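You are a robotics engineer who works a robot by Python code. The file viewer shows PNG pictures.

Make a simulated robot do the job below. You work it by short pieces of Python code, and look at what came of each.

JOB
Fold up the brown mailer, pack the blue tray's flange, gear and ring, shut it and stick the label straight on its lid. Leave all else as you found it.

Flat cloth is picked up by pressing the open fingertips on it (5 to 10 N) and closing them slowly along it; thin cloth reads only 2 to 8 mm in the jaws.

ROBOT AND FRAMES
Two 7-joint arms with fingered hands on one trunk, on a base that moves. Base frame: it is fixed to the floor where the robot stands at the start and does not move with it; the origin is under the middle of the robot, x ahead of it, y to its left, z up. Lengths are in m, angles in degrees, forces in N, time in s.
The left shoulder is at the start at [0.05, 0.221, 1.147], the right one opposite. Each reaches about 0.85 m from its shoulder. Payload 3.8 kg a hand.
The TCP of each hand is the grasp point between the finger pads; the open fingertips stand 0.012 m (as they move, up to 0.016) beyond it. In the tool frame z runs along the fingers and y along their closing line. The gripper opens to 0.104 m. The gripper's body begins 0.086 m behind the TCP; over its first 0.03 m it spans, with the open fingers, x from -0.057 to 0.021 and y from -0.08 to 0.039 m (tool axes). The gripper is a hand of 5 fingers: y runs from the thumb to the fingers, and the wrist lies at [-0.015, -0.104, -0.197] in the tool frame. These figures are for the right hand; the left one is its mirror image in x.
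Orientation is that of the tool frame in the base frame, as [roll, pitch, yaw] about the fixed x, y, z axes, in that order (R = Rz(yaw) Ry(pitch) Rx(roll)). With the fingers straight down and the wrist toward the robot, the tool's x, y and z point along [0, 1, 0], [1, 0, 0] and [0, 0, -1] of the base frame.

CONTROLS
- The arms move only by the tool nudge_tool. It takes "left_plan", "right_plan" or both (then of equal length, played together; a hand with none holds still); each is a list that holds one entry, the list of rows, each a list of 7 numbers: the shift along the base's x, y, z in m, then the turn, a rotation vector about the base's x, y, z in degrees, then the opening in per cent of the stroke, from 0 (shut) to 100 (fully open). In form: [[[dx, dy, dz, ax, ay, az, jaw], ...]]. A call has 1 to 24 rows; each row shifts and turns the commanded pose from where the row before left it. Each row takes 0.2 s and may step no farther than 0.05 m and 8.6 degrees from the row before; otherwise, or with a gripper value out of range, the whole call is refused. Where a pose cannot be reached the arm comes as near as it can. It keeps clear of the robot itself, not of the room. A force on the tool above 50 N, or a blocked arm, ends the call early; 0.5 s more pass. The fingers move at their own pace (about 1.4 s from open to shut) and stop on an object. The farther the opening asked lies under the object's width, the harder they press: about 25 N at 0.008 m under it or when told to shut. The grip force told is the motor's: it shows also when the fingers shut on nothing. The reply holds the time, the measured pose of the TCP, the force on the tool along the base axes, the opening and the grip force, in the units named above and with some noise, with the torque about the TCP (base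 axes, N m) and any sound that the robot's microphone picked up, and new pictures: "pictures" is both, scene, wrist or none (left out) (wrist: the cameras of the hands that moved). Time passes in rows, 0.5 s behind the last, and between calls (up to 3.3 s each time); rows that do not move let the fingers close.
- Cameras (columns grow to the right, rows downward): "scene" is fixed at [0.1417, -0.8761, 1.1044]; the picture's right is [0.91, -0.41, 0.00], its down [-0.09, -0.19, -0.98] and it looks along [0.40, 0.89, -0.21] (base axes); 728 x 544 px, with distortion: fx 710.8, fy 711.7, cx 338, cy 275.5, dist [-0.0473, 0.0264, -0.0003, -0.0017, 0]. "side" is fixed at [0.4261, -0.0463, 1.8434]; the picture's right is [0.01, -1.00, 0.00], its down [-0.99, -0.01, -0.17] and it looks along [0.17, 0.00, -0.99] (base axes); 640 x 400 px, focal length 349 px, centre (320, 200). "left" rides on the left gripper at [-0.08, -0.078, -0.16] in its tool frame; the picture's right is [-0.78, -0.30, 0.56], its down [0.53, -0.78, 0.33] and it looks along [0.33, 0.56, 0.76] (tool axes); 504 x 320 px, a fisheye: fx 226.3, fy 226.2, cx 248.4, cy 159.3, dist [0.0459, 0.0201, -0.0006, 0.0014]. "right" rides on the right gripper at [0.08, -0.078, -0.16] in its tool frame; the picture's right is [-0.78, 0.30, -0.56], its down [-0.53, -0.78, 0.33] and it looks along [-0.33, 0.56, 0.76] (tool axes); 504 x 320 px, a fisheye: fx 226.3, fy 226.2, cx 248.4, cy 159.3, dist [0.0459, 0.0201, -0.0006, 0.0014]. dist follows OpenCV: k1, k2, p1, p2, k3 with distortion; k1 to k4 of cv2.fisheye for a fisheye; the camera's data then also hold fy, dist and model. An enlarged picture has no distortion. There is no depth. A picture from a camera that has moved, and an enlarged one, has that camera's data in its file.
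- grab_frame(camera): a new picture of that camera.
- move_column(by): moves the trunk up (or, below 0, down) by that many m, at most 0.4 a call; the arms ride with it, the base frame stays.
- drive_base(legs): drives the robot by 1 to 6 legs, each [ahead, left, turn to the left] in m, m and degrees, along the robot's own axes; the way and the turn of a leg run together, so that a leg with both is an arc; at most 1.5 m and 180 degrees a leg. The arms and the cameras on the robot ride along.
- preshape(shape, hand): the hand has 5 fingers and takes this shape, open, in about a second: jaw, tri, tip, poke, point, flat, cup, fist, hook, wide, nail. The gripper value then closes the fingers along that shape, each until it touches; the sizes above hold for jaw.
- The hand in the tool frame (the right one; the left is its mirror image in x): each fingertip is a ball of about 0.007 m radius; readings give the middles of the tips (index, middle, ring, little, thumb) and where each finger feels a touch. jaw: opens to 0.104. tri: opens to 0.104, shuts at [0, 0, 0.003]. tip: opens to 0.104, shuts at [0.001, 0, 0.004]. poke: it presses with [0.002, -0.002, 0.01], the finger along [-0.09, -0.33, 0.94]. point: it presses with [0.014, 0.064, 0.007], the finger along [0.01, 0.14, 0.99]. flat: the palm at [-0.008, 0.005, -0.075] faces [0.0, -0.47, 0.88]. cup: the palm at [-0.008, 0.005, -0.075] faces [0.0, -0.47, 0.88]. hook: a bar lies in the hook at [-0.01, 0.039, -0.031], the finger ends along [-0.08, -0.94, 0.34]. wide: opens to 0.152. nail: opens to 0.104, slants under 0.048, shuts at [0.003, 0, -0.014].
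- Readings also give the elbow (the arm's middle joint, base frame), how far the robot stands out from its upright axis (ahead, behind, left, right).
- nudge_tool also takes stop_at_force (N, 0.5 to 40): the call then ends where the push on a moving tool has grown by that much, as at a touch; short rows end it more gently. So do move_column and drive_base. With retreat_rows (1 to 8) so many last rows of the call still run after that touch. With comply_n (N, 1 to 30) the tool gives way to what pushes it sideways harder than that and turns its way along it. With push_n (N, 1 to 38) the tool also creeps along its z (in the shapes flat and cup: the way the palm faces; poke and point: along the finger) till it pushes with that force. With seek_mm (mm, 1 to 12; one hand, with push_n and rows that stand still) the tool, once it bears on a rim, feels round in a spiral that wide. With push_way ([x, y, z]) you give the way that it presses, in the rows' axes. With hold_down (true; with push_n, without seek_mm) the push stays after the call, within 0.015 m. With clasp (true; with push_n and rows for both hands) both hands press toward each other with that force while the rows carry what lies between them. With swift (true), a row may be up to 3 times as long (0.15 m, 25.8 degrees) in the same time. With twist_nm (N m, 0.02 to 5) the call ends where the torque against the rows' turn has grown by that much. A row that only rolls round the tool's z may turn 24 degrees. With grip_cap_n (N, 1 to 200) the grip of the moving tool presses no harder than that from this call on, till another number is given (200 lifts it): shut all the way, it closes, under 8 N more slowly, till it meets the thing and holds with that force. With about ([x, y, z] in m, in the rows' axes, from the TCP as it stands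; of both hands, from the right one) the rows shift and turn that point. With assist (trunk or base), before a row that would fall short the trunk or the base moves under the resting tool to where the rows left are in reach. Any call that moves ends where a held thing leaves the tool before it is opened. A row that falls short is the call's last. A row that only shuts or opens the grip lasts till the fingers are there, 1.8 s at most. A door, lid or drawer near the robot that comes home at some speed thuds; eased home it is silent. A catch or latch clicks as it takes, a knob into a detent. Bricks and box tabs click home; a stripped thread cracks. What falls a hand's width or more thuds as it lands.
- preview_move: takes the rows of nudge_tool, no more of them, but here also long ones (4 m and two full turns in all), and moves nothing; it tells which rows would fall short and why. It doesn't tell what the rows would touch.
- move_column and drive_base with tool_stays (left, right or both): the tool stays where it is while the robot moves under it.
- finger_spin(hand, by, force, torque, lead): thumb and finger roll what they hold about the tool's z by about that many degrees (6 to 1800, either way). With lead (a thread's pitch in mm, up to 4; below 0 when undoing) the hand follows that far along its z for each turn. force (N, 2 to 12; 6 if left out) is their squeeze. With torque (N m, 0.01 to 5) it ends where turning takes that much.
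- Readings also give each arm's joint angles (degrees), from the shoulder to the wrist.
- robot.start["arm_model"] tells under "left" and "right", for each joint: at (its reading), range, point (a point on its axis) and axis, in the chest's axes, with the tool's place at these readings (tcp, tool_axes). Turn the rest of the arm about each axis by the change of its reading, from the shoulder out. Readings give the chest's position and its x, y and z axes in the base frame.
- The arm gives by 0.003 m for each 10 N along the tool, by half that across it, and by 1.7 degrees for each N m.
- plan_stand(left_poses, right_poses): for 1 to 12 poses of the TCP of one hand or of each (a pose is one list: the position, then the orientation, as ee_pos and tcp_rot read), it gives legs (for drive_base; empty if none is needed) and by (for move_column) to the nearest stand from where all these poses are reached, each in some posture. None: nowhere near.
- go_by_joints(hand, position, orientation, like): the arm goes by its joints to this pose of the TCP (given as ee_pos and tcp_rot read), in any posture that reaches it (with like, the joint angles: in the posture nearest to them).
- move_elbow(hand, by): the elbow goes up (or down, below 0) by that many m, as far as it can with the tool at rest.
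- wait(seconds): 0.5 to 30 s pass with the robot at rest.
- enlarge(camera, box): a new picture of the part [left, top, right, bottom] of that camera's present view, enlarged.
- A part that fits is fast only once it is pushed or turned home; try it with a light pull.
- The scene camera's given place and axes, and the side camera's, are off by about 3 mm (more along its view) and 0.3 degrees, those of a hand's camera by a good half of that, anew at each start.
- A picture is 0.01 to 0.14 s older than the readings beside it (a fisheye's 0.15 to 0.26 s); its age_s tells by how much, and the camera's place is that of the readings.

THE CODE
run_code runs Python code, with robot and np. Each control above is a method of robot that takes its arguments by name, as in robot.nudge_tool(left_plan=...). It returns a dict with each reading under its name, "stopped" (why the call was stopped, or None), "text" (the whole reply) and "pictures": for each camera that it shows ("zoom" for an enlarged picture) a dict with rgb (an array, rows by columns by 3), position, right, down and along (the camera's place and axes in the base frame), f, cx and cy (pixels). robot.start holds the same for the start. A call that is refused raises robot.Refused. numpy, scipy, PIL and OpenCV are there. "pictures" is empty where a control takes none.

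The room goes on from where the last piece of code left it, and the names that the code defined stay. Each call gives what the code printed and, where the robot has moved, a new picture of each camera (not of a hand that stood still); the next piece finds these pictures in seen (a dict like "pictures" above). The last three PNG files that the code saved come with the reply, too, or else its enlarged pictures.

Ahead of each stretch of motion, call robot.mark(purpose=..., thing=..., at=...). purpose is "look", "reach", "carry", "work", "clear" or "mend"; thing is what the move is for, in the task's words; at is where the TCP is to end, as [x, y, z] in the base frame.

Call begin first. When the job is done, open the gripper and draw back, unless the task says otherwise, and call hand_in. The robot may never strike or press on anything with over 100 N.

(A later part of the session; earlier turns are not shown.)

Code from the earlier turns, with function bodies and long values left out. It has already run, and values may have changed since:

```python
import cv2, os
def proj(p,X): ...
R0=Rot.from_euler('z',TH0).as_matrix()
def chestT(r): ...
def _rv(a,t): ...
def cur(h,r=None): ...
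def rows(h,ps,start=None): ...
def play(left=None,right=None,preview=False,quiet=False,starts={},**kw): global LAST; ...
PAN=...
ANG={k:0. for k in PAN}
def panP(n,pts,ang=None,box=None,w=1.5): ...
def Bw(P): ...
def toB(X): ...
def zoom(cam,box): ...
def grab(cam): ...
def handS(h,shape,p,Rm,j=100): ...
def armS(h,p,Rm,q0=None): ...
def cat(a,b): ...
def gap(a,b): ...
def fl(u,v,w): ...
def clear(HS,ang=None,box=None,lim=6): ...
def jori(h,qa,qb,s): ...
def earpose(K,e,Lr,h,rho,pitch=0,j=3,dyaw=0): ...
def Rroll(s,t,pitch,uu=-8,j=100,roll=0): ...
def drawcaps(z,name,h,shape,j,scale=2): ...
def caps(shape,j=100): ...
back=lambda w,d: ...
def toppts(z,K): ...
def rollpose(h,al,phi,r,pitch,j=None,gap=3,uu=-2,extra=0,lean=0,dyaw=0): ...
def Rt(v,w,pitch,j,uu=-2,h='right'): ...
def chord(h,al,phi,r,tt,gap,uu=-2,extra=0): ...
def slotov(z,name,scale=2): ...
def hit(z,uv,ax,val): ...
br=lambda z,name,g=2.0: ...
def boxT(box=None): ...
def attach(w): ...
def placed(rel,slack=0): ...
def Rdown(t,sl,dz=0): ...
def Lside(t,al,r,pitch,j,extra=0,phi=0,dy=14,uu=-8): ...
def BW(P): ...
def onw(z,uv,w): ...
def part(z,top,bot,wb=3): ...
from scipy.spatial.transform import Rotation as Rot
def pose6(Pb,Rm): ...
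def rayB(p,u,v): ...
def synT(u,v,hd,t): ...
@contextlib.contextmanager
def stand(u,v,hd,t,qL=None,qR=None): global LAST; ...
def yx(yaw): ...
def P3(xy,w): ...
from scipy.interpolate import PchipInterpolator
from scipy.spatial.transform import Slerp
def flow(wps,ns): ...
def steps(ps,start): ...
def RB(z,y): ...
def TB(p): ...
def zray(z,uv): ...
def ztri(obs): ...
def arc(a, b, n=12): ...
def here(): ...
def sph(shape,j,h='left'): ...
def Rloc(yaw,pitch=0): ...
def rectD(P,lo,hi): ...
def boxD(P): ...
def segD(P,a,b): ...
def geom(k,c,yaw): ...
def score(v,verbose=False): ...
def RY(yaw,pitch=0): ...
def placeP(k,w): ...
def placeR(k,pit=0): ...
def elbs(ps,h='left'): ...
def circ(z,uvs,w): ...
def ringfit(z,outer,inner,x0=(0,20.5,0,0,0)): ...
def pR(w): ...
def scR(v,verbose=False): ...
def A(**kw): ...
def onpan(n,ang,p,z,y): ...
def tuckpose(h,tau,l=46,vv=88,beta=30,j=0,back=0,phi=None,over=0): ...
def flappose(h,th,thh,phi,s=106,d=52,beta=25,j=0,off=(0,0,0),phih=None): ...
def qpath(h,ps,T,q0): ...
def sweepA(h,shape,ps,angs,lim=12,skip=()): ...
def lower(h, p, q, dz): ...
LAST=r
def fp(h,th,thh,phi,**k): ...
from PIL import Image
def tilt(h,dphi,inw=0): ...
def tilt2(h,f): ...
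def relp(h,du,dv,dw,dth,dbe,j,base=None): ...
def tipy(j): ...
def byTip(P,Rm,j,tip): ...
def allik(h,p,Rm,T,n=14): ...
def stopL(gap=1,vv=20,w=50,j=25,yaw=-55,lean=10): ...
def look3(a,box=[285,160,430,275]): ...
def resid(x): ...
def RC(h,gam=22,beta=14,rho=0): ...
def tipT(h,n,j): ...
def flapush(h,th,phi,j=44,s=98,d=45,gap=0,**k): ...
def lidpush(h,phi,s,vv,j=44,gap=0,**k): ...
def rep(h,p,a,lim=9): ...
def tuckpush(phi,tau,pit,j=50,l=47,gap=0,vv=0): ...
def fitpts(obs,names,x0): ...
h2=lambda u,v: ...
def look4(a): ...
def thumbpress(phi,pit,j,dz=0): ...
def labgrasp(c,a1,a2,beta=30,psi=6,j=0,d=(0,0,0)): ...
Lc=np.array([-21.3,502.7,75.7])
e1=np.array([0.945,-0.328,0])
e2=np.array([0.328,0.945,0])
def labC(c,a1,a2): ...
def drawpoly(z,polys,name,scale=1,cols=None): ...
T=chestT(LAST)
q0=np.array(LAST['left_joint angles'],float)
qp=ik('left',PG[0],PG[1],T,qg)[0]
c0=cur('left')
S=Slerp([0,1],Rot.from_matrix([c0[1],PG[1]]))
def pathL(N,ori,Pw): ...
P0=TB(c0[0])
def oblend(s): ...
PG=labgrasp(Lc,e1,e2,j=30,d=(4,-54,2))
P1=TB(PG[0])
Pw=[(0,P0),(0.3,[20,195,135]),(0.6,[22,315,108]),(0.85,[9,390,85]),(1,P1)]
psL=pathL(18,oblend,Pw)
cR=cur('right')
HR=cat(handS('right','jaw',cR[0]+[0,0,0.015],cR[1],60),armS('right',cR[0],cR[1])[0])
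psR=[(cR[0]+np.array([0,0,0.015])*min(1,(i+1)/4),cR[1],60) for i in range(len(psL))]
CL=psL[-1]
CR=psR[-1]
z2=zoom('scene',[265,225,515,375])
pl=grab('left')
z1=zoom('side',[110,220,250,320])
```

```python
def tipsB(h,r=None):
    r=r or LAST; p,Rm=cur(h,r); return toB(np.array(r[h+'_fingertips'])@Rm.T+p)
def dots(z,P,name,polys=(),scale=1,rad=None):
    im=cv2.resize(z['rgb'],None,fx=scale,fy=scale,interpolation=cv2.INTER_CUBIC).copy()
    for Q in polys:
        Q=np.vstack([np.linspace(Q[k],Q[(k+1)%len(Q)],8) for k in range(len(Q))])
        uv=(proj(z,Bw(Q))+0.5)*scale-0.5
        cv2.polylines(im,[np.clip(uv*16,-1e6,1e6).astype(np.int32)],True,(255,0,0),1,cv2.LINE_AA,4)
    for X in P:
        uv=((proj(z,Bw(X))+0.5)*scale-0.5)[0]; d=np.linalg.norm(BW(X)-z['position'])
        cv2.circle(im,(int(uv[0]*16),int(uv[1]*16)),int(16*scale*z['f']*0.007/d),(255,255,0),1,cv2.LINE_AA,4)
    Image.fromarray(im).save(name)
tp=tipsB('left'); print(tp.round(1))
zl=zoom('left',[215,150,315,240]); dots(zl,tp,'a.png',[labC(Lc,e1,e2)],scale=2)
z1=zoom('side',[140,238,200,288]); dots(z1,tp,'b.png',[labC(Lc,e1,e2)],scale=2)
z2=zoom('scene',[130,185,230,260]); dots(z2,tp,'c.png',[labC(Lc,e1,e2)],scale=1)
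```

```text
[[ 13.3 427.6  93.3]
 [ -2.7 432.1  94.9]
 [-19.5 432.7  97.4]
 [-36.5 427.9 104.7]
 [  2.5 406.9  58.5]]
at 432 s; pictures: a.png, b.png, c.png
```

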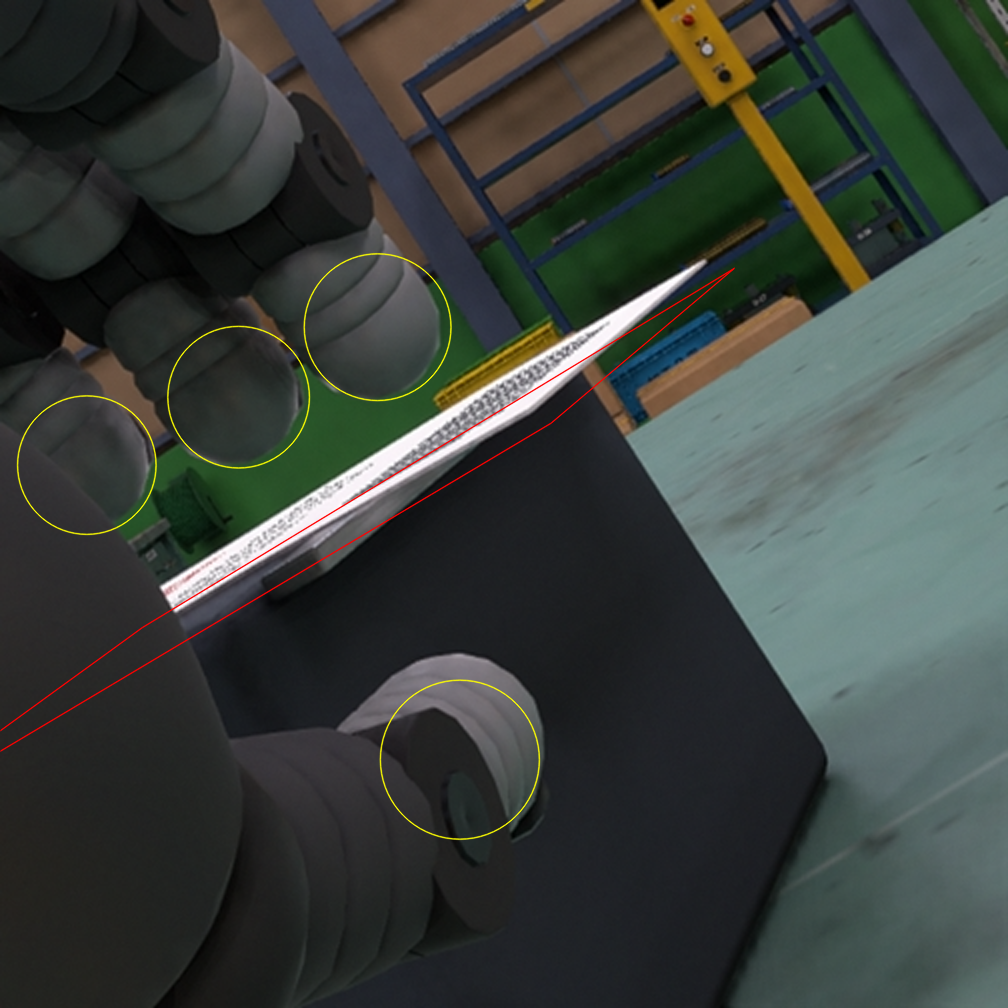

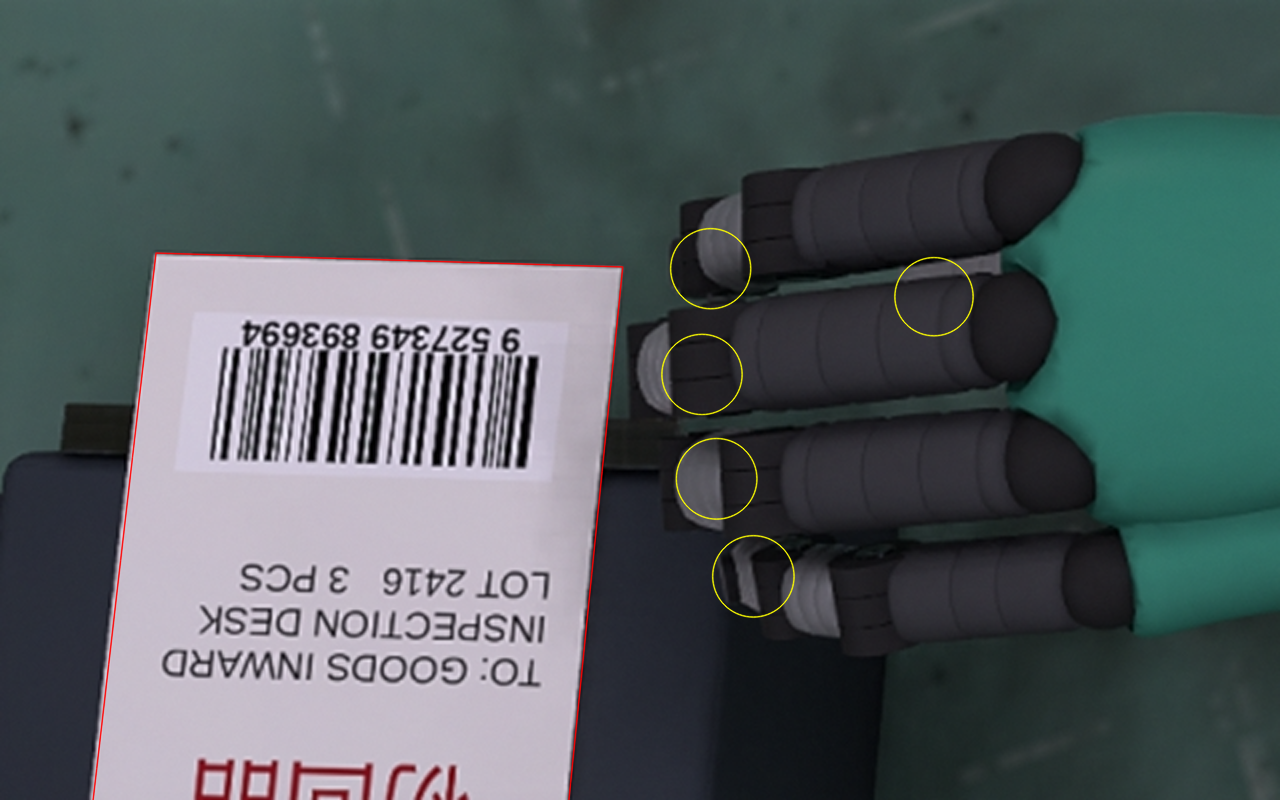

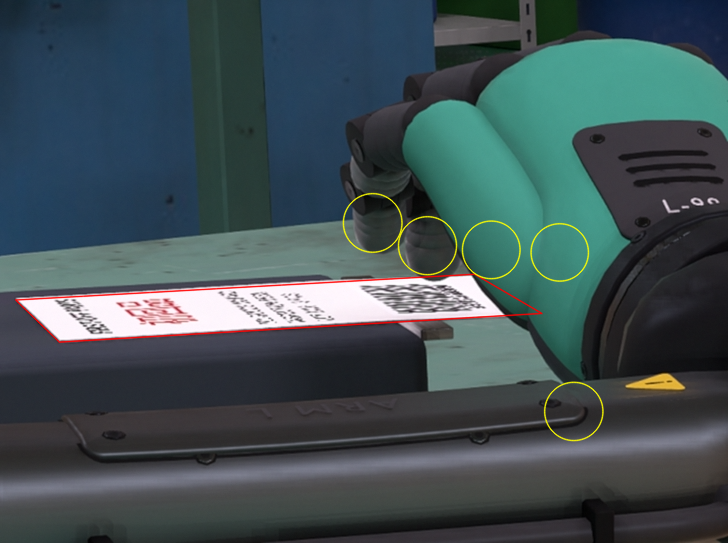

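```python
Lc=Lc+np.array([0,0,1.3])-e1*1.2
G=labgrasp(Lc,e1,e2,j=22,d=(0,0,2))
ps=flow([CL,labgrasp(Lc,e1,e2,j=25,d=(1,-20,1.5)),G],[3,3])
print(steps(ps,CL)); sweepA('left','jaw',ps,[ANG]*len(ps),lim=12)
robot.mark(purpose='reach',thing='label',at=[float(x) for x in G[0]])
r=play(left=ps,starts={'left':CL},grip_cap_n=7); CL=G
tp=tipsB('left'); print(((tp-Lc)@np.array([e1,e2,[0,0,1]]).T).round(1))
zl=zoom('left',[195,140,295,230]); dots(zl,tp,'a.png',[labC(Lc,e1,e2)],scale=2)
z1=zoom('side',[130,238,190,288]); dots(z1,tp,'b.png',[labC(Lc,e1,e2)],scale=1)
```

```text
(np.float64(13.2), np.float64(0.0))
left near {'label:fin': (9.5, 5), 'bar:fin': (10.2, 5), 'label:th': (1.6, 5), 'bar:th': (6.5, 5), 'disp:fin': (11.5, 5)} err 0.1 
   qmin [ 19.  22. -21.  78. -72. -91.  91.] qmax [ 21.  24. -18.  82. -69. -87.  92.] dq 1.0
t 433.6 stopped: None
  left B [ 14.8 469.5  78.3] F [ 0.3 -0.2 -0.3] w 0.0231 g 0.0 jaw q [ 21.  25. -19.  78. -69. -88.  93.]
     idx [ 23.4 480.8  92.3] thumb [ 12.7 462.6  59.9]
  right B [ 59.  -21.2  93.6] F [-0.3  0.4  0. ] w 0.0619 g 0.0 jaw q [ 72.  14. -71.  77.  44. -88.  66.]
     idx [ 95.5 -19.8  81.2] thumb [ 20.6 -16.3  99.1]
  * left joints allow a turn about the tool's z of [290.0, -90.0]
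[[ 50.6  -6.1  15.3]
 [ 33.7  -7.2  15.8]
 [ 18.3 -12.5  17.6]
 [  2.8 -23.9  25.1]
 [ 46.5 -26.7 -17.1]]
at 434 s; pictures: scene, left, side, a.png, b.png
```

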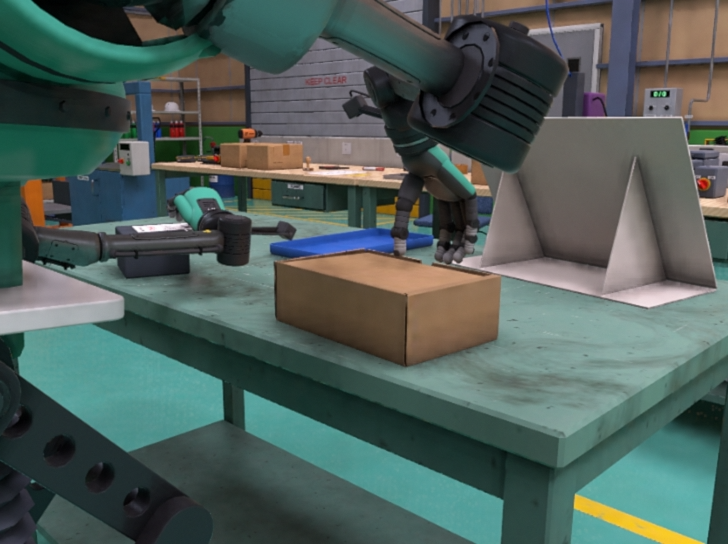

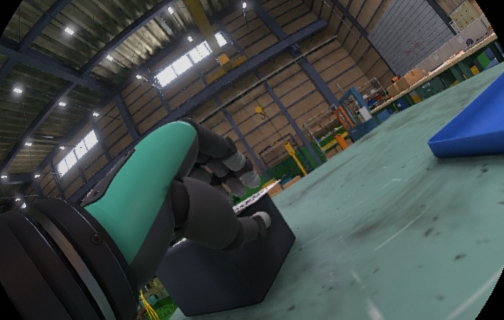

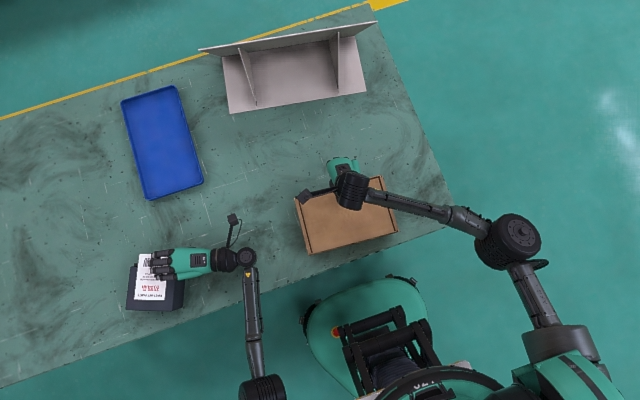

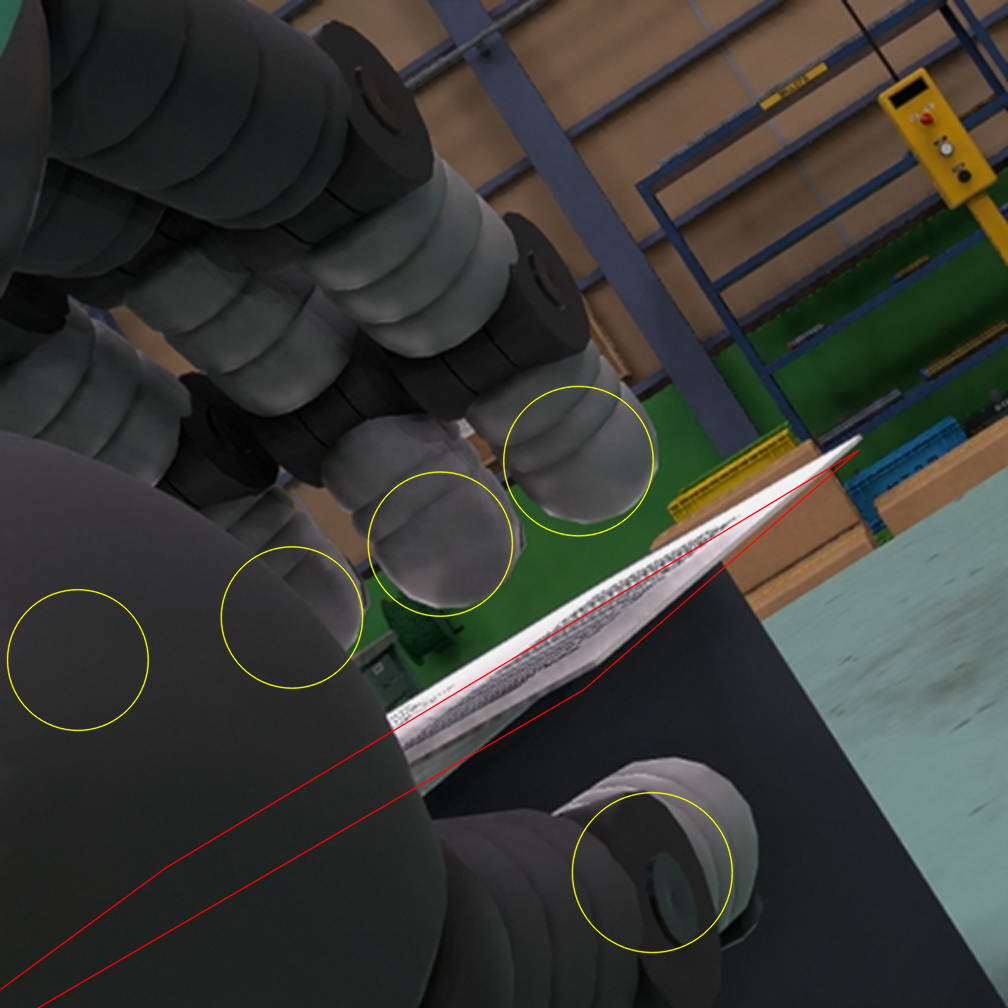

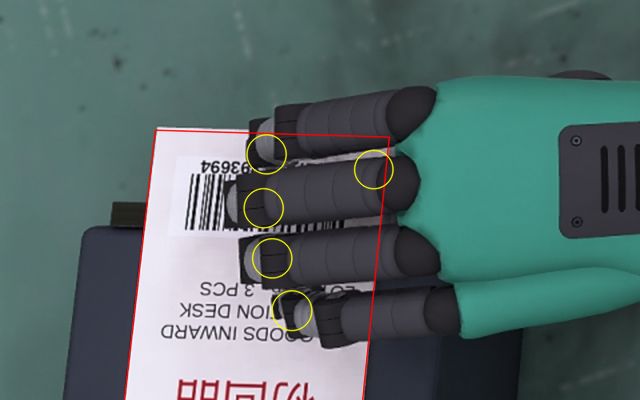

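```python
G=labgrasp(Lc,e1,e2,j=0,d=(0,0,3))
robot.mark(purpose='reach',thing='label',at=[float(x) for x in G[0]])
ps=[(CL[0]+(G[0]-CL[0])*0.5,G[1],8),G,G,G,G]
r=play(left=ps,starts={'left':CL},grip_cap_n=7); CL=G
tp=tipsB('left'); print(((tp-Lc)@np.array([e1,e2,[0,0,1]]).T).round(1), np.array(r['left_fingertips'])*1000)
zl=zoom('left',[195,140,295,230]); dots(zl,tp,'a.png',[labC(Lc,e1,e2)],scale=2)
z1=zoom('side',[120,238,200,308]); dots(z1,tp,'b.png',[labC(Lc,e1,e2)],scale=1)
z2=zoom('scene',[120,185,220,260]); dots(z2,tp,'c.png',[labC(Lc,e1,e2)],scale=1)
```

```text
t 435.7 stopped: None
  left B [ 15.5 470.   81.2] F [1.7 1.4 4.6] w 0.0 g 6.8 jaw q [ 21.  25. -19.  78. -69. -88.  92.]
     idx [ 23.  475.5  85.3] thumb [ 15.2 469.1  75.7]
  right B [ 58.9 -21.4  93.6] F [-1.1 -1.   0.8] w 0.0619 g 0.1 jaw q [ 72.  14. -71.  77.  44. -88.  66.]
     idx [ 95.4 -20.   81.3] thumb [ 20.6 -16.5  99. ]
  * left_mean force [0.82, 0.62, 2.37]
  * left_touch [[-0.0054, 0.0024, 0.005], [0.0122, 0.0025, 0.005], [0.0269, 0.0012, 0.0023], None, [-0.0001, -0.0001, 0.0008]]
  * right_mean force [0.03, -0.06, 0.12]
  * left joints allow a turn about the tool's z of [290.0, -90.0]
[[ 52.  -11.2   8.3]
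 [ 36.2 -12.9   8.2]
 [ 19.3 -18.2   9.3]
 [  5.  -32.9  12.9]
 [ 46.8 -19.8  -1.3]] [[ -6.1   7.1   4. ]
 [  9.8   6.9   4.1]
 [ 27.1   6.1   0.6]
 [ 43.    2.6 -12.5]
 [  0.   -5.3   1.9]]
at 436 s; pictures: scene, left, side, a.png, b.png, c.png
```

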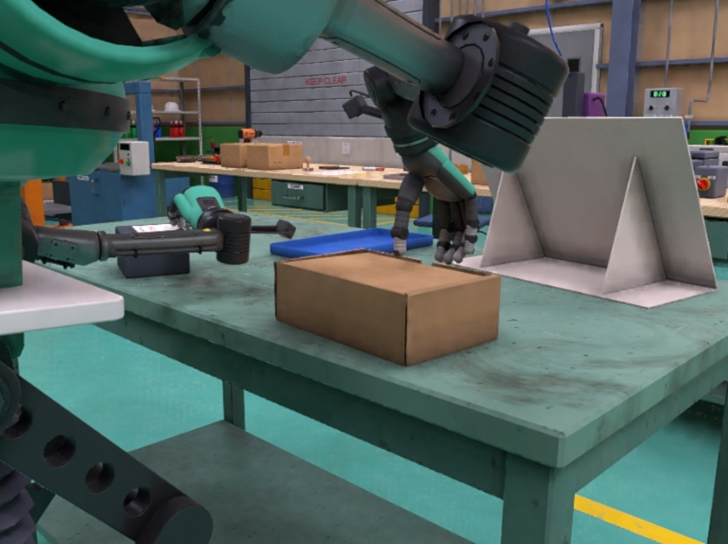

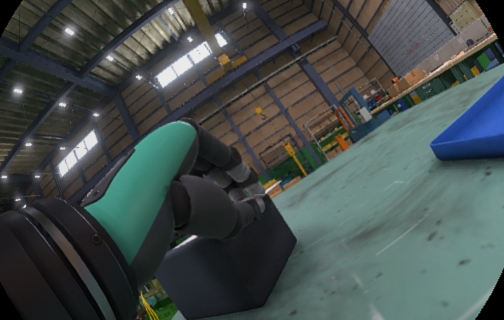

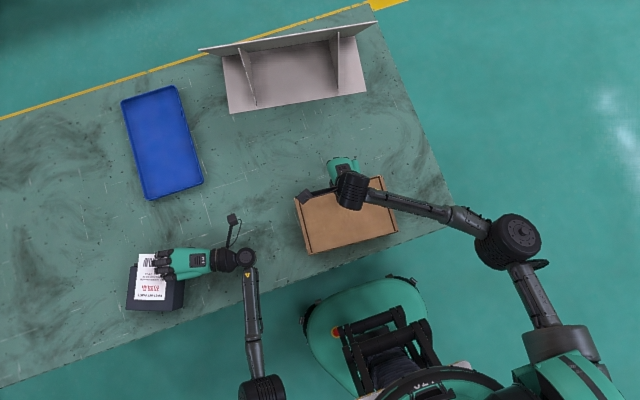

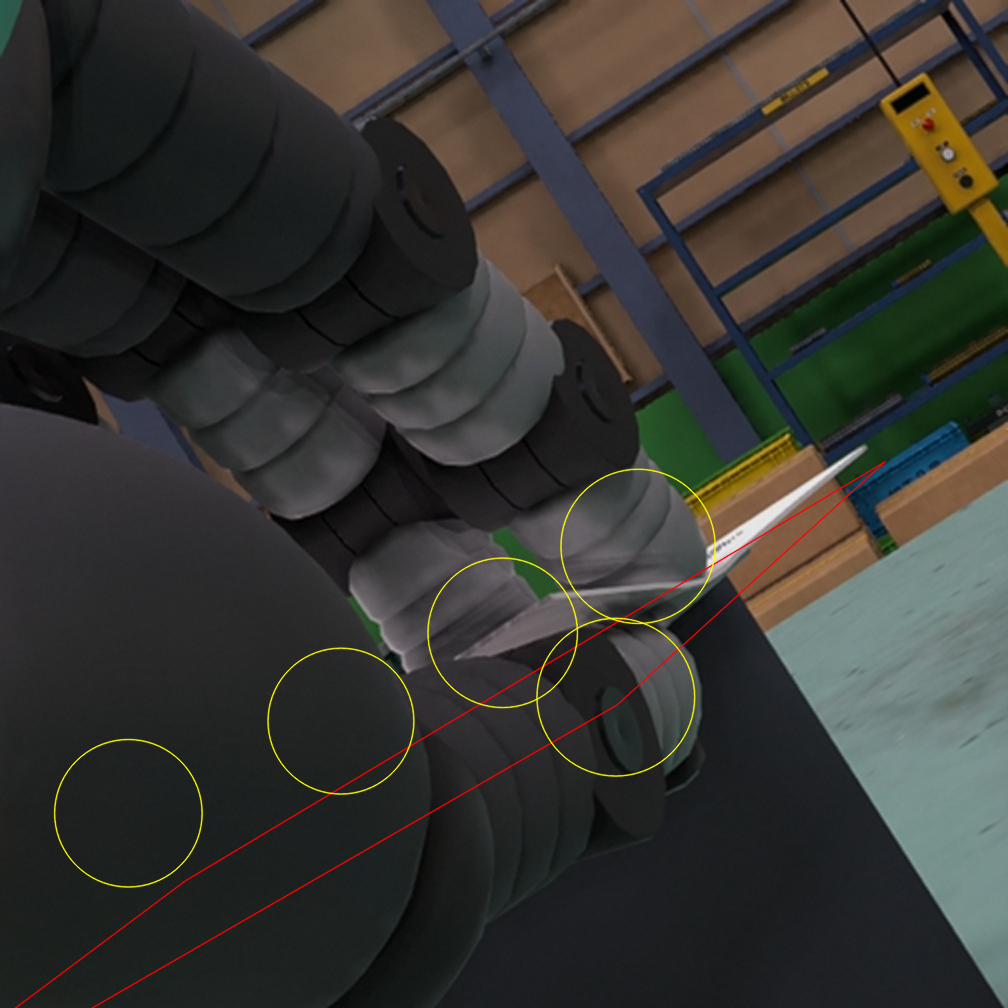

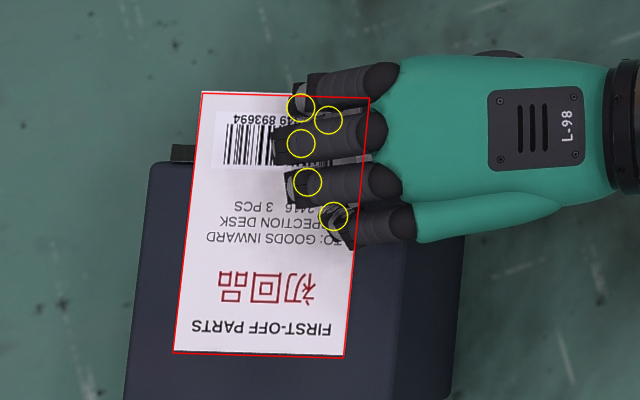

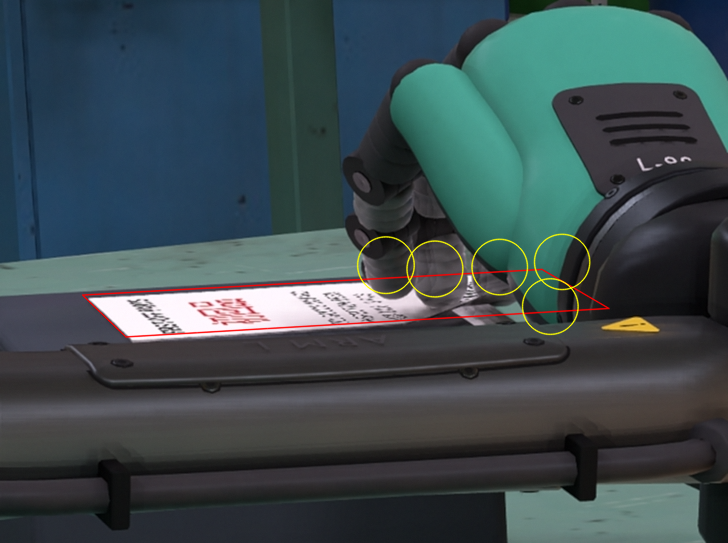

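```python
G2=labgrasp(Lc,e1,e2,j=0,d=(8,0,53))
robot.mark(purpose='work',thing='label',at=[float(x) for x in G2[0]])
ps=flow([CL,labgrasp(Lc,e1,e2,j=0,d=(1,0,23)),G2],[4,5])
r=play(left=ps,starts={'left':CL},stop_at_force=10); CL=G2 if not r['stopped'] else (*cur('left'),0)
tp=tipsB('left'); print(((tp-Lc)@np.array([e1,e2,[0,0,1]]).T).round(1), np.array(r['left_fingertips'])*1000)
zl=zoom('left',[165,130,315,260]); dots(zl,[],'a.png',[],scale=2)
z1=zoom('side',[115,232,205,312]); dots(z1,[],'b.png',[labC(Lc,e1,e2)],scale=1)
z2=zoom('scene',[105,165,235,265]); dots(z2,[],'c.png',[labC(Lc,e1,e2)],scale=1)
```

```text
t 438.1 stopped: None
  left B [ 23.3 467.4 128.1] F [ 0.  -0.2  0. ] w 0.0 g 6.6 jaw q [ 23.  26. -17.  84. -67. -88.  85.]
     idx [ 30.9 472.8 132.2] thumb [ 23.  466.8 123. ]
  right B [ 59.  -21.2  93.7] F [-0.2 -0.3 -0.2] w 0.0619 g 0.1 jaw q [ 72.  14. -71.  77.  44. -88.  66.]
     idx [ 95.5 -19.8  81.4] thumb [ 20.6 -16.3  99.1]
  * left_touch [[-0.0074, 0.0028, 0.0025], [0.01, -0.0001, 0.0031], [0.0252, -0.0028, -0.0002], None, [0.0008, -0.0001, 0.0029]]
  * left joints allow a turn about the tool's z of [290.0, -100.0]
[[ 60.3 -11.1  55.2]
 [ 43.4 -14.4  53.3]
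 [ 28.1 -20.   54.5]
 [ 13.2 -32.8  59.7]
 [ 54.8 -19.4  46. ]] [[ -6.1   7.1   4. ]
 [ 11.    4.7   3.7]
 [ 26.8   3.7  -0.3]
 [ 43.    2.6 -12.5]
 [  0.2  -4.7   2. ]]
at 438 s; pictures: scene, left, side, a.png, b.png, c.png
```

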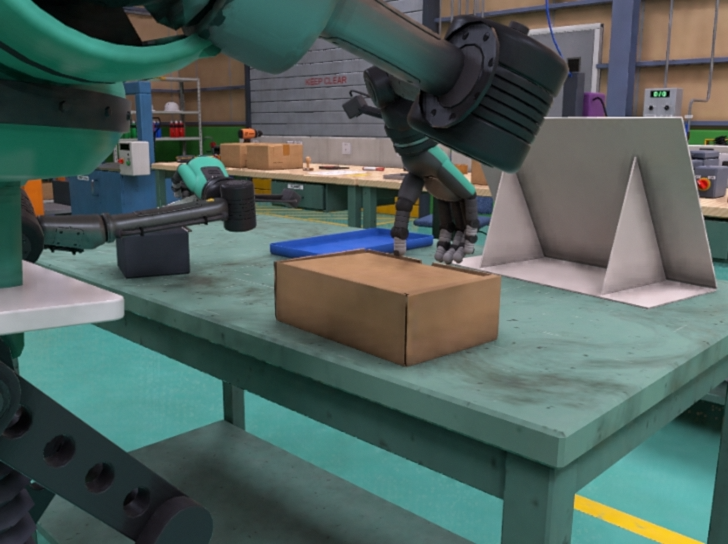

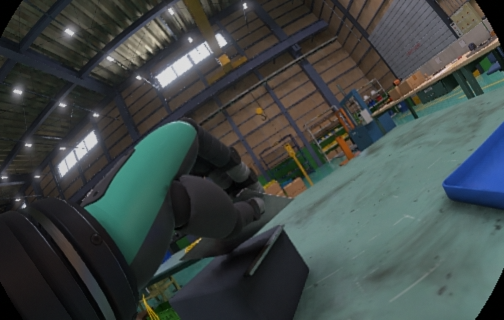

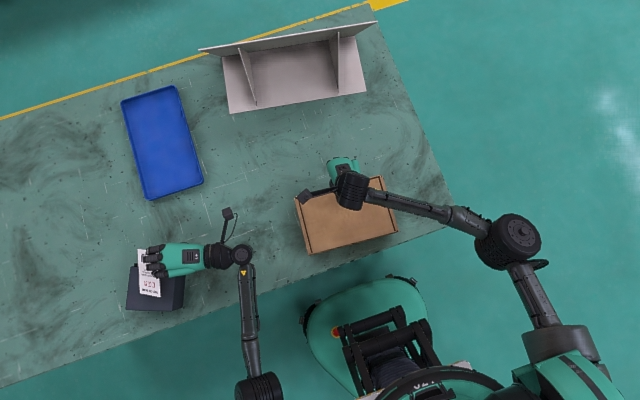

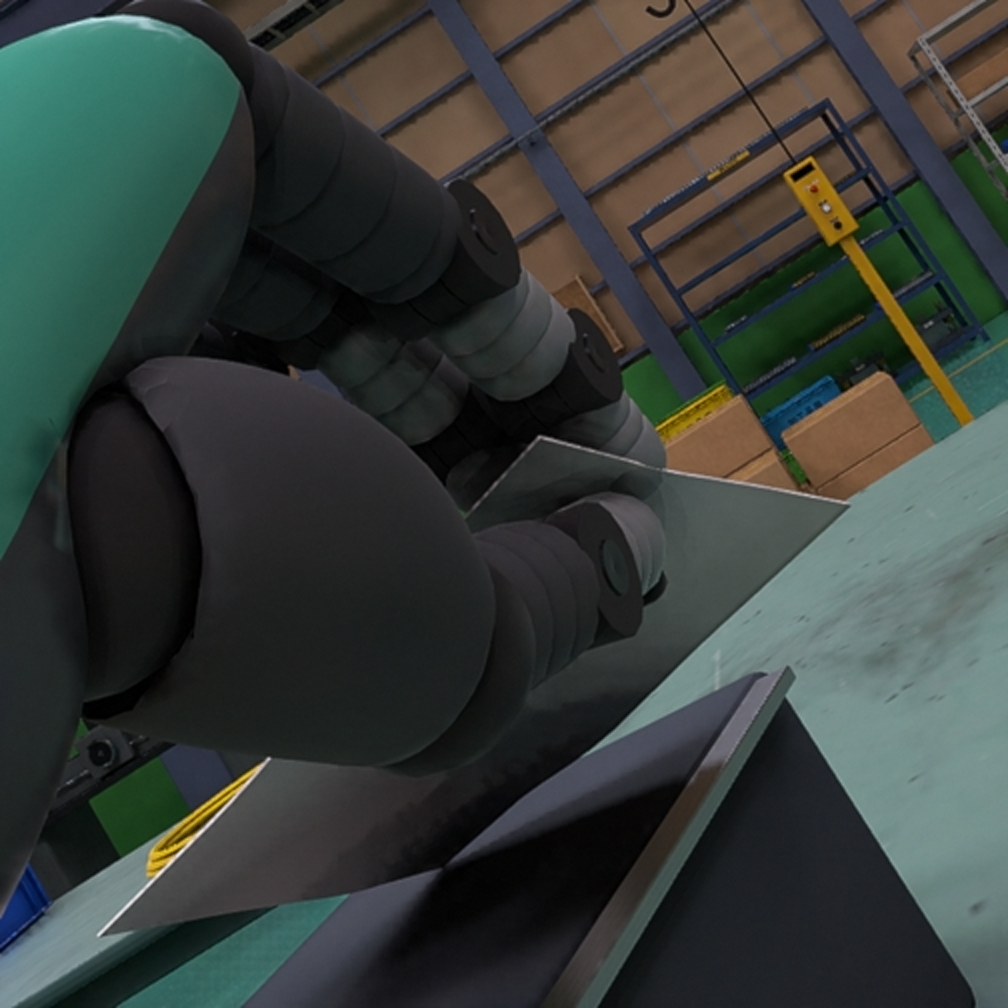

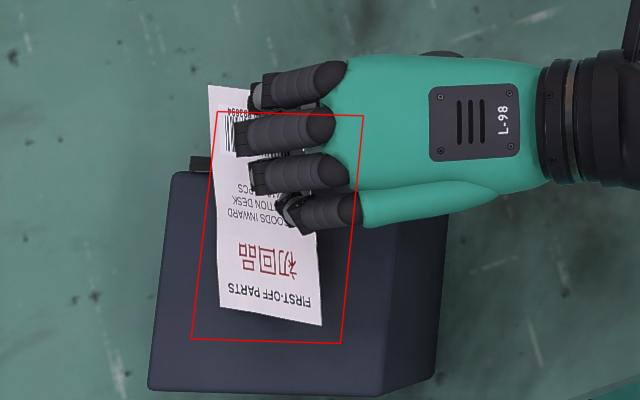

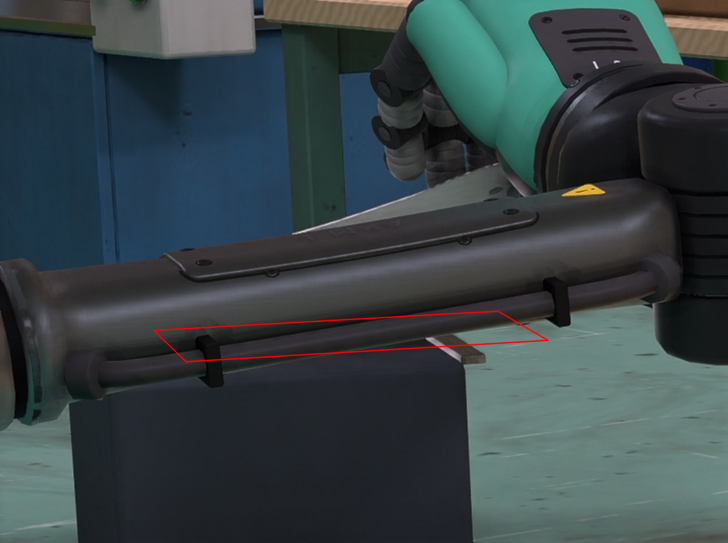

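```python
def toTool(h,P,r=None):
    p,Rm=cur(h,r); return ((Bw(np.atleast_2d(P))-p)@Rm*1000)
s2=lambda u,v:((u+0.5)/2-0.5,(v+0.5)/2-0.5)
Bc,eb=ztri([(zl,s2(850,505)),(z1,(208,85))]); Dc,ed=ztri([(zl,s2(99,935)),(z1,(321,325))])
print(Bc,eb,Dc,ed,np.linalg.norm(Bc-Dc))
def onsphere(z,uv,c,R):
    o,d=zray(z,uv); b=d@(c-o); disc=b*b-((c-o)@(c-o)-R*R); 
    return [o+d*(b+s*np.sqrt(max(disc,0))) for s in(-1,1)]
Ac=onsphere(zl,s2(540,436),Bc,76.1)[0]; Cc=onsphere(z1,(220,306),Dc,76.1)[1]
Q=np.array([Ac,Bc,Cc,Dc]); print(Q.round(1)); print(toTool('left',Q).round(1))
print([round(np.linalg.norm(Q[i]-Q[(i+1)%4]),1) for i in range(4)])
dots(zl,[],'a.png',[Q],scale=2)
```

```text
[ 53.3 507.7 106.2] [0.2, 0.2] [-78.  476.7 115. ] [1.1, 1.1] 135.19663457349816
[[ 28.4 445.9 142.9]
 [ 53.3 507.7 106.2]
 [-53.  539.   79.2]
 [-78.  476.7 115. ]]
[[ -9.8   2.9 -24.6]
 [-20.1   4.3  50.8]
 [ 90.4 -16.   70.1]
 [100.8 -18.4  -5.2]]
[np.float64(76.1), np.float64(114.1), np.float64(76.1), np.float64(114.3)]
at 438 s; pictures: a.png
```

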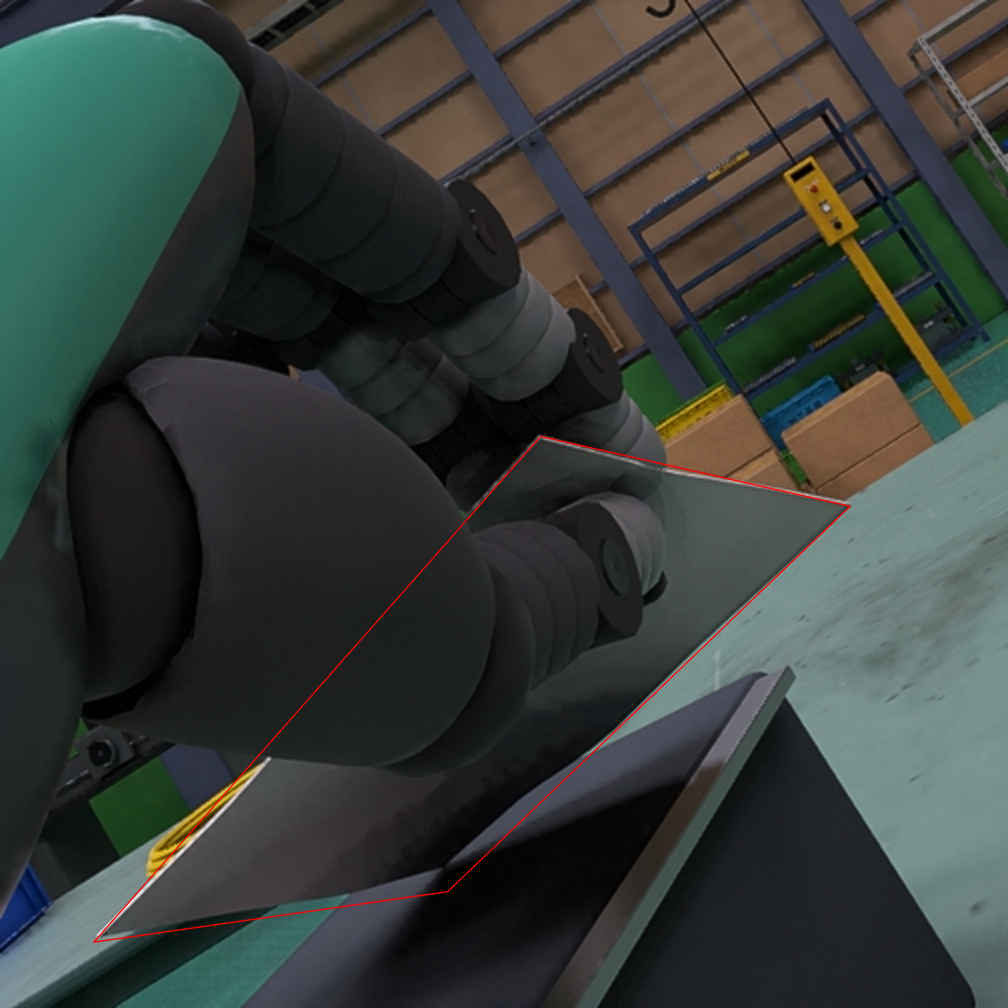

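```python
QT=toTool('left',Q)   # A,B,C,D in tool frame
bu=(fl(10,0,0)-fl(0,0,0))/10; bv=(fl(0,10,0)-fl(0,0,0))/10; up=np.array([0,0,1.]); print(bu,bv,fl(0,0,0))
print('lid outline',panP('lid',PAN['lid'][3],ANG,None,w=3).round(1))
def place(QT,tilt,hover,cu=0,cv=0,j=0,lidw=77.5):
    l=QT[2]-QT[1]; l/=np.linalg.norm(l); s=(QT[1]-QT[0])+(QT[2]-QT[3]); s-=l*(s@l); s/=np.linalg.norm(s)
    t=np.radians(tilt); sB=bu*np.cos(t)-up*np.sin(t); lB=bv
    Rb=np.column_stack([sB,lB,np.cross(sB,lB)])@np.column_stack([s,l,np.cross(s,l)]).T
    mid=fl(0,0,0)+bu*(cu+38.05)+bv*cv; mid[2]=lidw+hover
    return (BW(mid-Rb@(QT[1]+QT[2])/2),R0@Rb,j)
def labB(pose,QT): return toB(pose[0]+QT@pose[1].T/1000)
PL=place(QT,30,0); print(TB(PL[0]).round(1),(R0.T@PL[1]).round(2)); print(labB(PL,QT).round(1))
T=chestT(LAST)
print(clear(handS('left','jaw',*PL),ANG,None,25))
HV=place(QT,30,28)
S=Slerp([0,1],Rot.from_matrix([CL[1],HV[1]]))
P0=TB(CL[0]);P1=TB(HV[0])
Pw=[(0,P0),(0.15,[30,425,165]),(0.5,[25,200,165]),(0.8,[-12,10,152]),(1,P1)]
f=PchipInterpolator([p[0] for p in Pw],np.array([p[1] for p in Pw]),axis=0)
N=22; ease=lambda s:0.6*s+0.4*(1-np.cos(np.pi*s))/2
psL=[(BW(f(ease(s))),S([ease(s)])[0].as_matrix(),0) for s in np.linspace(0,1,N+1)[1:]]
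print(steps(psL,CL))
for i,(q,e,ea,el) in enumerate(qpath('left',psL+[PL],T,LAST['left_joint angles'])):
    if i%3==1: 
        p=(psL+[PL])[i]; print(i,q.round(),round(e,1),'elb',el.round(),'wr',TB(p[0]+p[1]@np.array([.015,-.104,-.197])).round(),'lab min',labB(p,QT)[:,2].min().round())
try: print(caps('flat',100))
except Exception as e: print(e)
```

```text
[ 0.9989 -0.0472  0.    ] [0.0472 0.9989 0.    ] [-18.6    -23.7977   0.    ]
lid outline [[ -87.5   90.1   76.9]
 [  61.7   83.    72.3]
 [  51.3 -137.7   72.3]
 [ -97.9 -130.7   76.9]]
[-29.3 -68.7 103.8] [[-0.01  0.51  0.86]
 [ 0.97 -0.2   0.13]
 [ 0.24  0.84 -0.49]]
[[-48.9 -82.  116. ]
 [ 16.7 -82.6  77.5]
 [ 22.1  31.4  77.5]
 [-44.1  32.2 115.1]]
{'K:th': 12.0, 'lid:fin': 21.3, 'lid:th': 10.1}
(np.float64(40.0), np.float64(4.3))
1 [ 21.  28. -18.  91. -66. -86.  81.] 0.0 elb [-377.  314.  133.] wr [-56. 245. 156.] lab min 102.0
4 [ 17.  30. -20. 100. -64. -82.  78.] 0.0 elb [-395.  322.  130.] wr [-85. 219. 169.] lab min 121.0
7 [ 14.  28. -28. 108. -67. -81.  74.] 0.0 elb [-407.  311.  121.] wr [-122.  152.  167.] lab min 125.0
10 [ 15.  23. -39. 112. -71. -79.  70.] 0.0 elb [-403.  284.  110.] wr [-158.   71.  167.] lab min 130.0
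13 [ 15.  18. -49. 113. -74. -76.  66.] 0.0 elb [-402.  255.  101.] wr [-199.    3.  164.] lab min 128.0
16 [ 16.  15. -57. 112. -75. -72.  64.] 0.0 elb [-401.  235.   97.] wr [-232.  -41.  158.] lab min 122.0
19 [ 17.  14. -61. 111. -73. -67.  64.] 0.0 elb [-399.  231.   97.] wr [-247.  -56.  151.] lab min 112.0
22 [ 17.  15. -64. 106. -75. -63.  70.] 0.0 elb [-401.  235.   97.] wr [-252.  -59.  118.] lab min 78.0
[('palm', (2, -50, -118), (10, 18, -79), 15), ('palm', (-15, -55, -120), (-12, 18, -81), 17), ('palm', (-30, -50, -118), (-40, 15, -81), 14), ('flange', (-15, -62, -140), (-15, -104, -197), 38), ('cam', (87, -89, -175), (87, -89, -175), 27), ('camarm', (80, -89, -175), (10, -80, -160), 10), ('th', (0, -32, -88), (0, -45.55, -51), 14), ('th', (0, -45.55, -51), (0, -52.705, -17), 9.5), ('th', (0, -52.705, -17), (0, -58.5, 2), 7.7), ('fin', (8, 29, -72), (6, 53.400000000000006, -37), 8), ('fin', (6, 53.400000000000006, -37), (6, 58.5, 3), 7.3), ('fin', (-9, 29, -72), (-11, 53.400000000000006, -36), 8), ('fin', (-11, 53.400000000000006, -36), (-11, 58.5, 4), 7.3), ('fin', (-26, 29, -72), (-28, 53.400000000000006, -40), 8), ('fin', (-28, 53.400000000000006, -40), (-28, 58.5, 0), 7.3), ('fin', (-41, 29, -72), (-43, 53.400000000000006, -55), 8), ('fin', (-43, 53.400000000000006, -55), (-43, 58.5, -15), 7.3)]
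at 438 s; pictures: none, as the robot has not moved
```

```python
qPL=qpath('left',psL+[PL],T,LAST['left_joint angles'])[-1][0]
HL=cat(handS('left','jaw',*PL),armS('left',PL[0],PL[1],qPL)[0])
def Rhold(yaw,lean,pit,j,P,tip):
    a=np.radians(yaw); y=bu*np.cos(a)+bv*np.sin(a); Rm=R0.T@RB(-up,y)
    Rm=_rv(bv,np.radians(lean))@Rm      # lean>0: wrist away from the robot
    Rm=Rm@_rv(np.array([1.,0,0]),np.radians(pit))
    return byTip(P,R0@Rm,j,tip)
qR=np.array(LAST['right_joint angles'])
for yaw in (90,75,60):
  for lean in (0,6,12):
    for j in (60,85):
        Pm=fl(28,0,0); Pm[2]=76.5+9
        p=Rhold(yaw,lean,0,j,Pm,(3,0,3))
        ps=flow([CR,p],[14]); o=qpath('right',ps,T,qR)[-1]
        tips=toB(p[0]+np.array([[6,tipy(j),3],[-11,tipy(j),4],[-28,tipy(j),0],[0,-tipy(j)-1,2]])@p[1].T/1000)
        print(yaw,lean,j,gap(handS('right','jaw',*p),HL),o[0].round(),round(o[1],1),o[3].round(),(tips[:,2]-85.5).round(1))
```

```text
90 0 60 (17, 'th', 'fin') [ 67.  26. -66.  80.  88. -68. -42.] 0.0 [-215. -358.  262.] [ 0. -1.  3.  1.]
90 0 85 (17, 'th', 'fin') [ 67.  26. -66.  80.  88. -68. -42.] 0.0 [-215. -358.  262.] [ 0. -1.  3.  1.]
90 6 60 (19, 'th', 'fin') [ 67.  23. -63.  73.  91. -73. -44.] 0.0 [-210. -341.  260.] [ 0.3 -2.5 -0.3  0.7]
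90 6 85 (19, 'th', 'fin') [ 67.  23. -63.  73.  91. -73. -44.] 0.0 [-210. -341.  260.] [ 0.3 -2.5 -0.3  0.7]
90 12 60 (21, 'th', 'fin') [ 67.  19. -61.  66.  93. -78. -45.] 0.0 [-205. -323.  260.] [ 0.6 -3.9 -3.5  0.4]
90 12 85 (21, 'th', 'fin') [ 67.  19. -61.  66.  93. -78. -45.] 0.0 [-205. -323.  260.] [ 0.6 -3.9 -3.5  0.4]
75 0 60 (7, 'th', 'fin') [ 66.  30. -68.  88.  79. -61. -22.] 0.0 [-223. -377.  263.] [ 0. -1.  3.  1.]
75 0 85 (5, 'th', 'fin') [ 66.  30. -68.  88.  79. -61. -22.] 0.0 [-223. -377.  263.] [ 0. -1.  3.  1.]
75 6 60 (9, 'th', 'fin') [ 66.  27. -65.  82.  83. -66. -24.] 0.0 [-218. -362.  259.] [-0.7 -3.4 -1.2  1.7]
75 6 85 (7, 'th', 'fin') [ 66.  27. -65.  82.  83. -66. -24.] 0.0 [-218. -362.  259.] [-1.1 -3.8 -1.5  2.1]
75 12 60 (11, 'th', 'fin') [ 66.  24. -62.  76.  86. -72. -26.] 0.0 [-213. -346.  257.] [-1.4 -5.8 -5.3  2.5]
75 12 85 (9, 'th', 'fin') [ 66.  24. -62.  76.  86. -72. -26.] 0.0 [-213. -346.  257.] [-2.1 -6.5 -6.   3.2]
60 0 60 (-3, 'th', 'fin') [ 66.  33. -70.  95.  67. -59.   1.] 0.0 [-227. -387.  265.] [ 0. -1.  3.  1.]
60 0 85 (-5, 'th', 'fin') [ 66.  33. -70.  95.  67. -59.   1.] 0.0 [-227. -387.  265.] [ 0. -1.  3.  1.]
60 6 60 (0, 'th', 'fin') [ 66.  30. -67.  89.  72. -63.  -2.] 0.0 [-223. -374.  261.] [-1.7 -4.2 -1.8  2.7]
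60 6 85 (-3, 'th', 'fin') [ 66.  30. -67.  89.  72. -63.  -2.] 0.0 [-223. -374.  261.] [-2.4 -4.9 -2.5  3.4]
60 12 60 (2, 'th', 'fin') [ 65.  27. -65.  84.  77. -68.  -5.] 0.0 [-218. -360.  258.] [-3.4 -7.4 -6.6  4.5]
60 12 85 (-1, 'th', 'fin') [ 65.  27. -65.  84.  77. -68.  -5.] 0.0 [-218. -360.  258.] [-4.7 -8.8 -7.9  5.8]
at 438 s; pictures: none, as the robot has not moved
```

```python
Pm=fl(29,0,0); Pm[2]=76.5+9
RH=Rhold(90,2,0,75,Pm,(3,0,3))
RW=(RH[0]+R0@np.array([25,0,45])/1000,RH[1],75)
psR=flow([CR,(CR[0]+R0@np.array([3,-2,22])/1000,Slerp([0,1],Rot.from_matrix([CR[1],RW[1]]))([0.08])[0].as_matrix(),62),RW],[3,13]); psR+= [RW]*(len(psL)-len(psR))
print(steps(psR,CR),TB(RW[0]))
qsR=sweepA('right','jaw',psR,[ANG]*len(psR),lim=15); qsL=sweepA('left','jaw',psL,[ANG]*len(psL),lim=25)
def labS(pose,QT):
    Qb=labB(pose,QT); X=np.array([(Qb[0]*(1-a)+Qb[1]*a)*(1-b)+(Qb[3]*(1-a)+Qb[2]*a)*b for a in np.linspace(0,1,6) for b in np.linspace(0,1,9)]); return (X,np.ones(len(X)),np.array(['label']*len(X)))
gs=[gap(cat(cat(handS('left','jaw',*a),armS('left',a[0],a[1],qa)[0]),labS(a,QT)),cat(handS('right','jaw',*b),armS('right',b[0],b[1],qb)[0])) for a,b,qa,qb in zip(psL,psR,qsL,qsR)]
print(gs[8:])
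res=robot.preview_move(left_plan=[rows('left',psL,CL)],right_plan=[rows('right',psR,CR)]); print(res['text'][:300])
```

```text
(np.float64(9.1), np.float64(6.7)) [ 38.4671 -25.3118 133.3935]
right near {} err 0.1 
   qmin [ 71.  15. -70.  71.  45. -87. -44.] qmax [ 74.  24. -60.  83.  89. -69.  63.] dq 9.0
left near {} err 0.0 
   qmin [ 14.  14. -63.  87. -75. -87.  64.] qmax [ 21.  30. -18. 113. -64. -64.  83.] dq 4.0
[(104, 'cam', 'palm'), (92, 'cam', 'th'), (87, 'cam', 'th'), (93, 'cam', 'th'), (85, 'palm', 'palm'), (59, 'fin', 'fin'), (26, 'label', 'fin'), (-1, 'label', 'fin'), (0, 'label', 'fin'), (5, 'label', 'fin'), (11, 'label', 'fin'), (16, 'label', 'fin'), (18, 'label', 'fin'), (20, 'label', 'fin')]
every row is in reach
left fingertips at the last pose, as now bent (base frame): [[0.563, -0.164, 0.981], [0.556, -0.148, 0.984], [0.547, -0.135, 0.988], [0.533, -0.125, 0.998], [0.553, -0.159, 0.974]]
right fingertips at the last pose, as now bent (base frame): [[0.588, -0.064, 0.976], [0.604, -0.
at 438 s; pictures: scene, side
```

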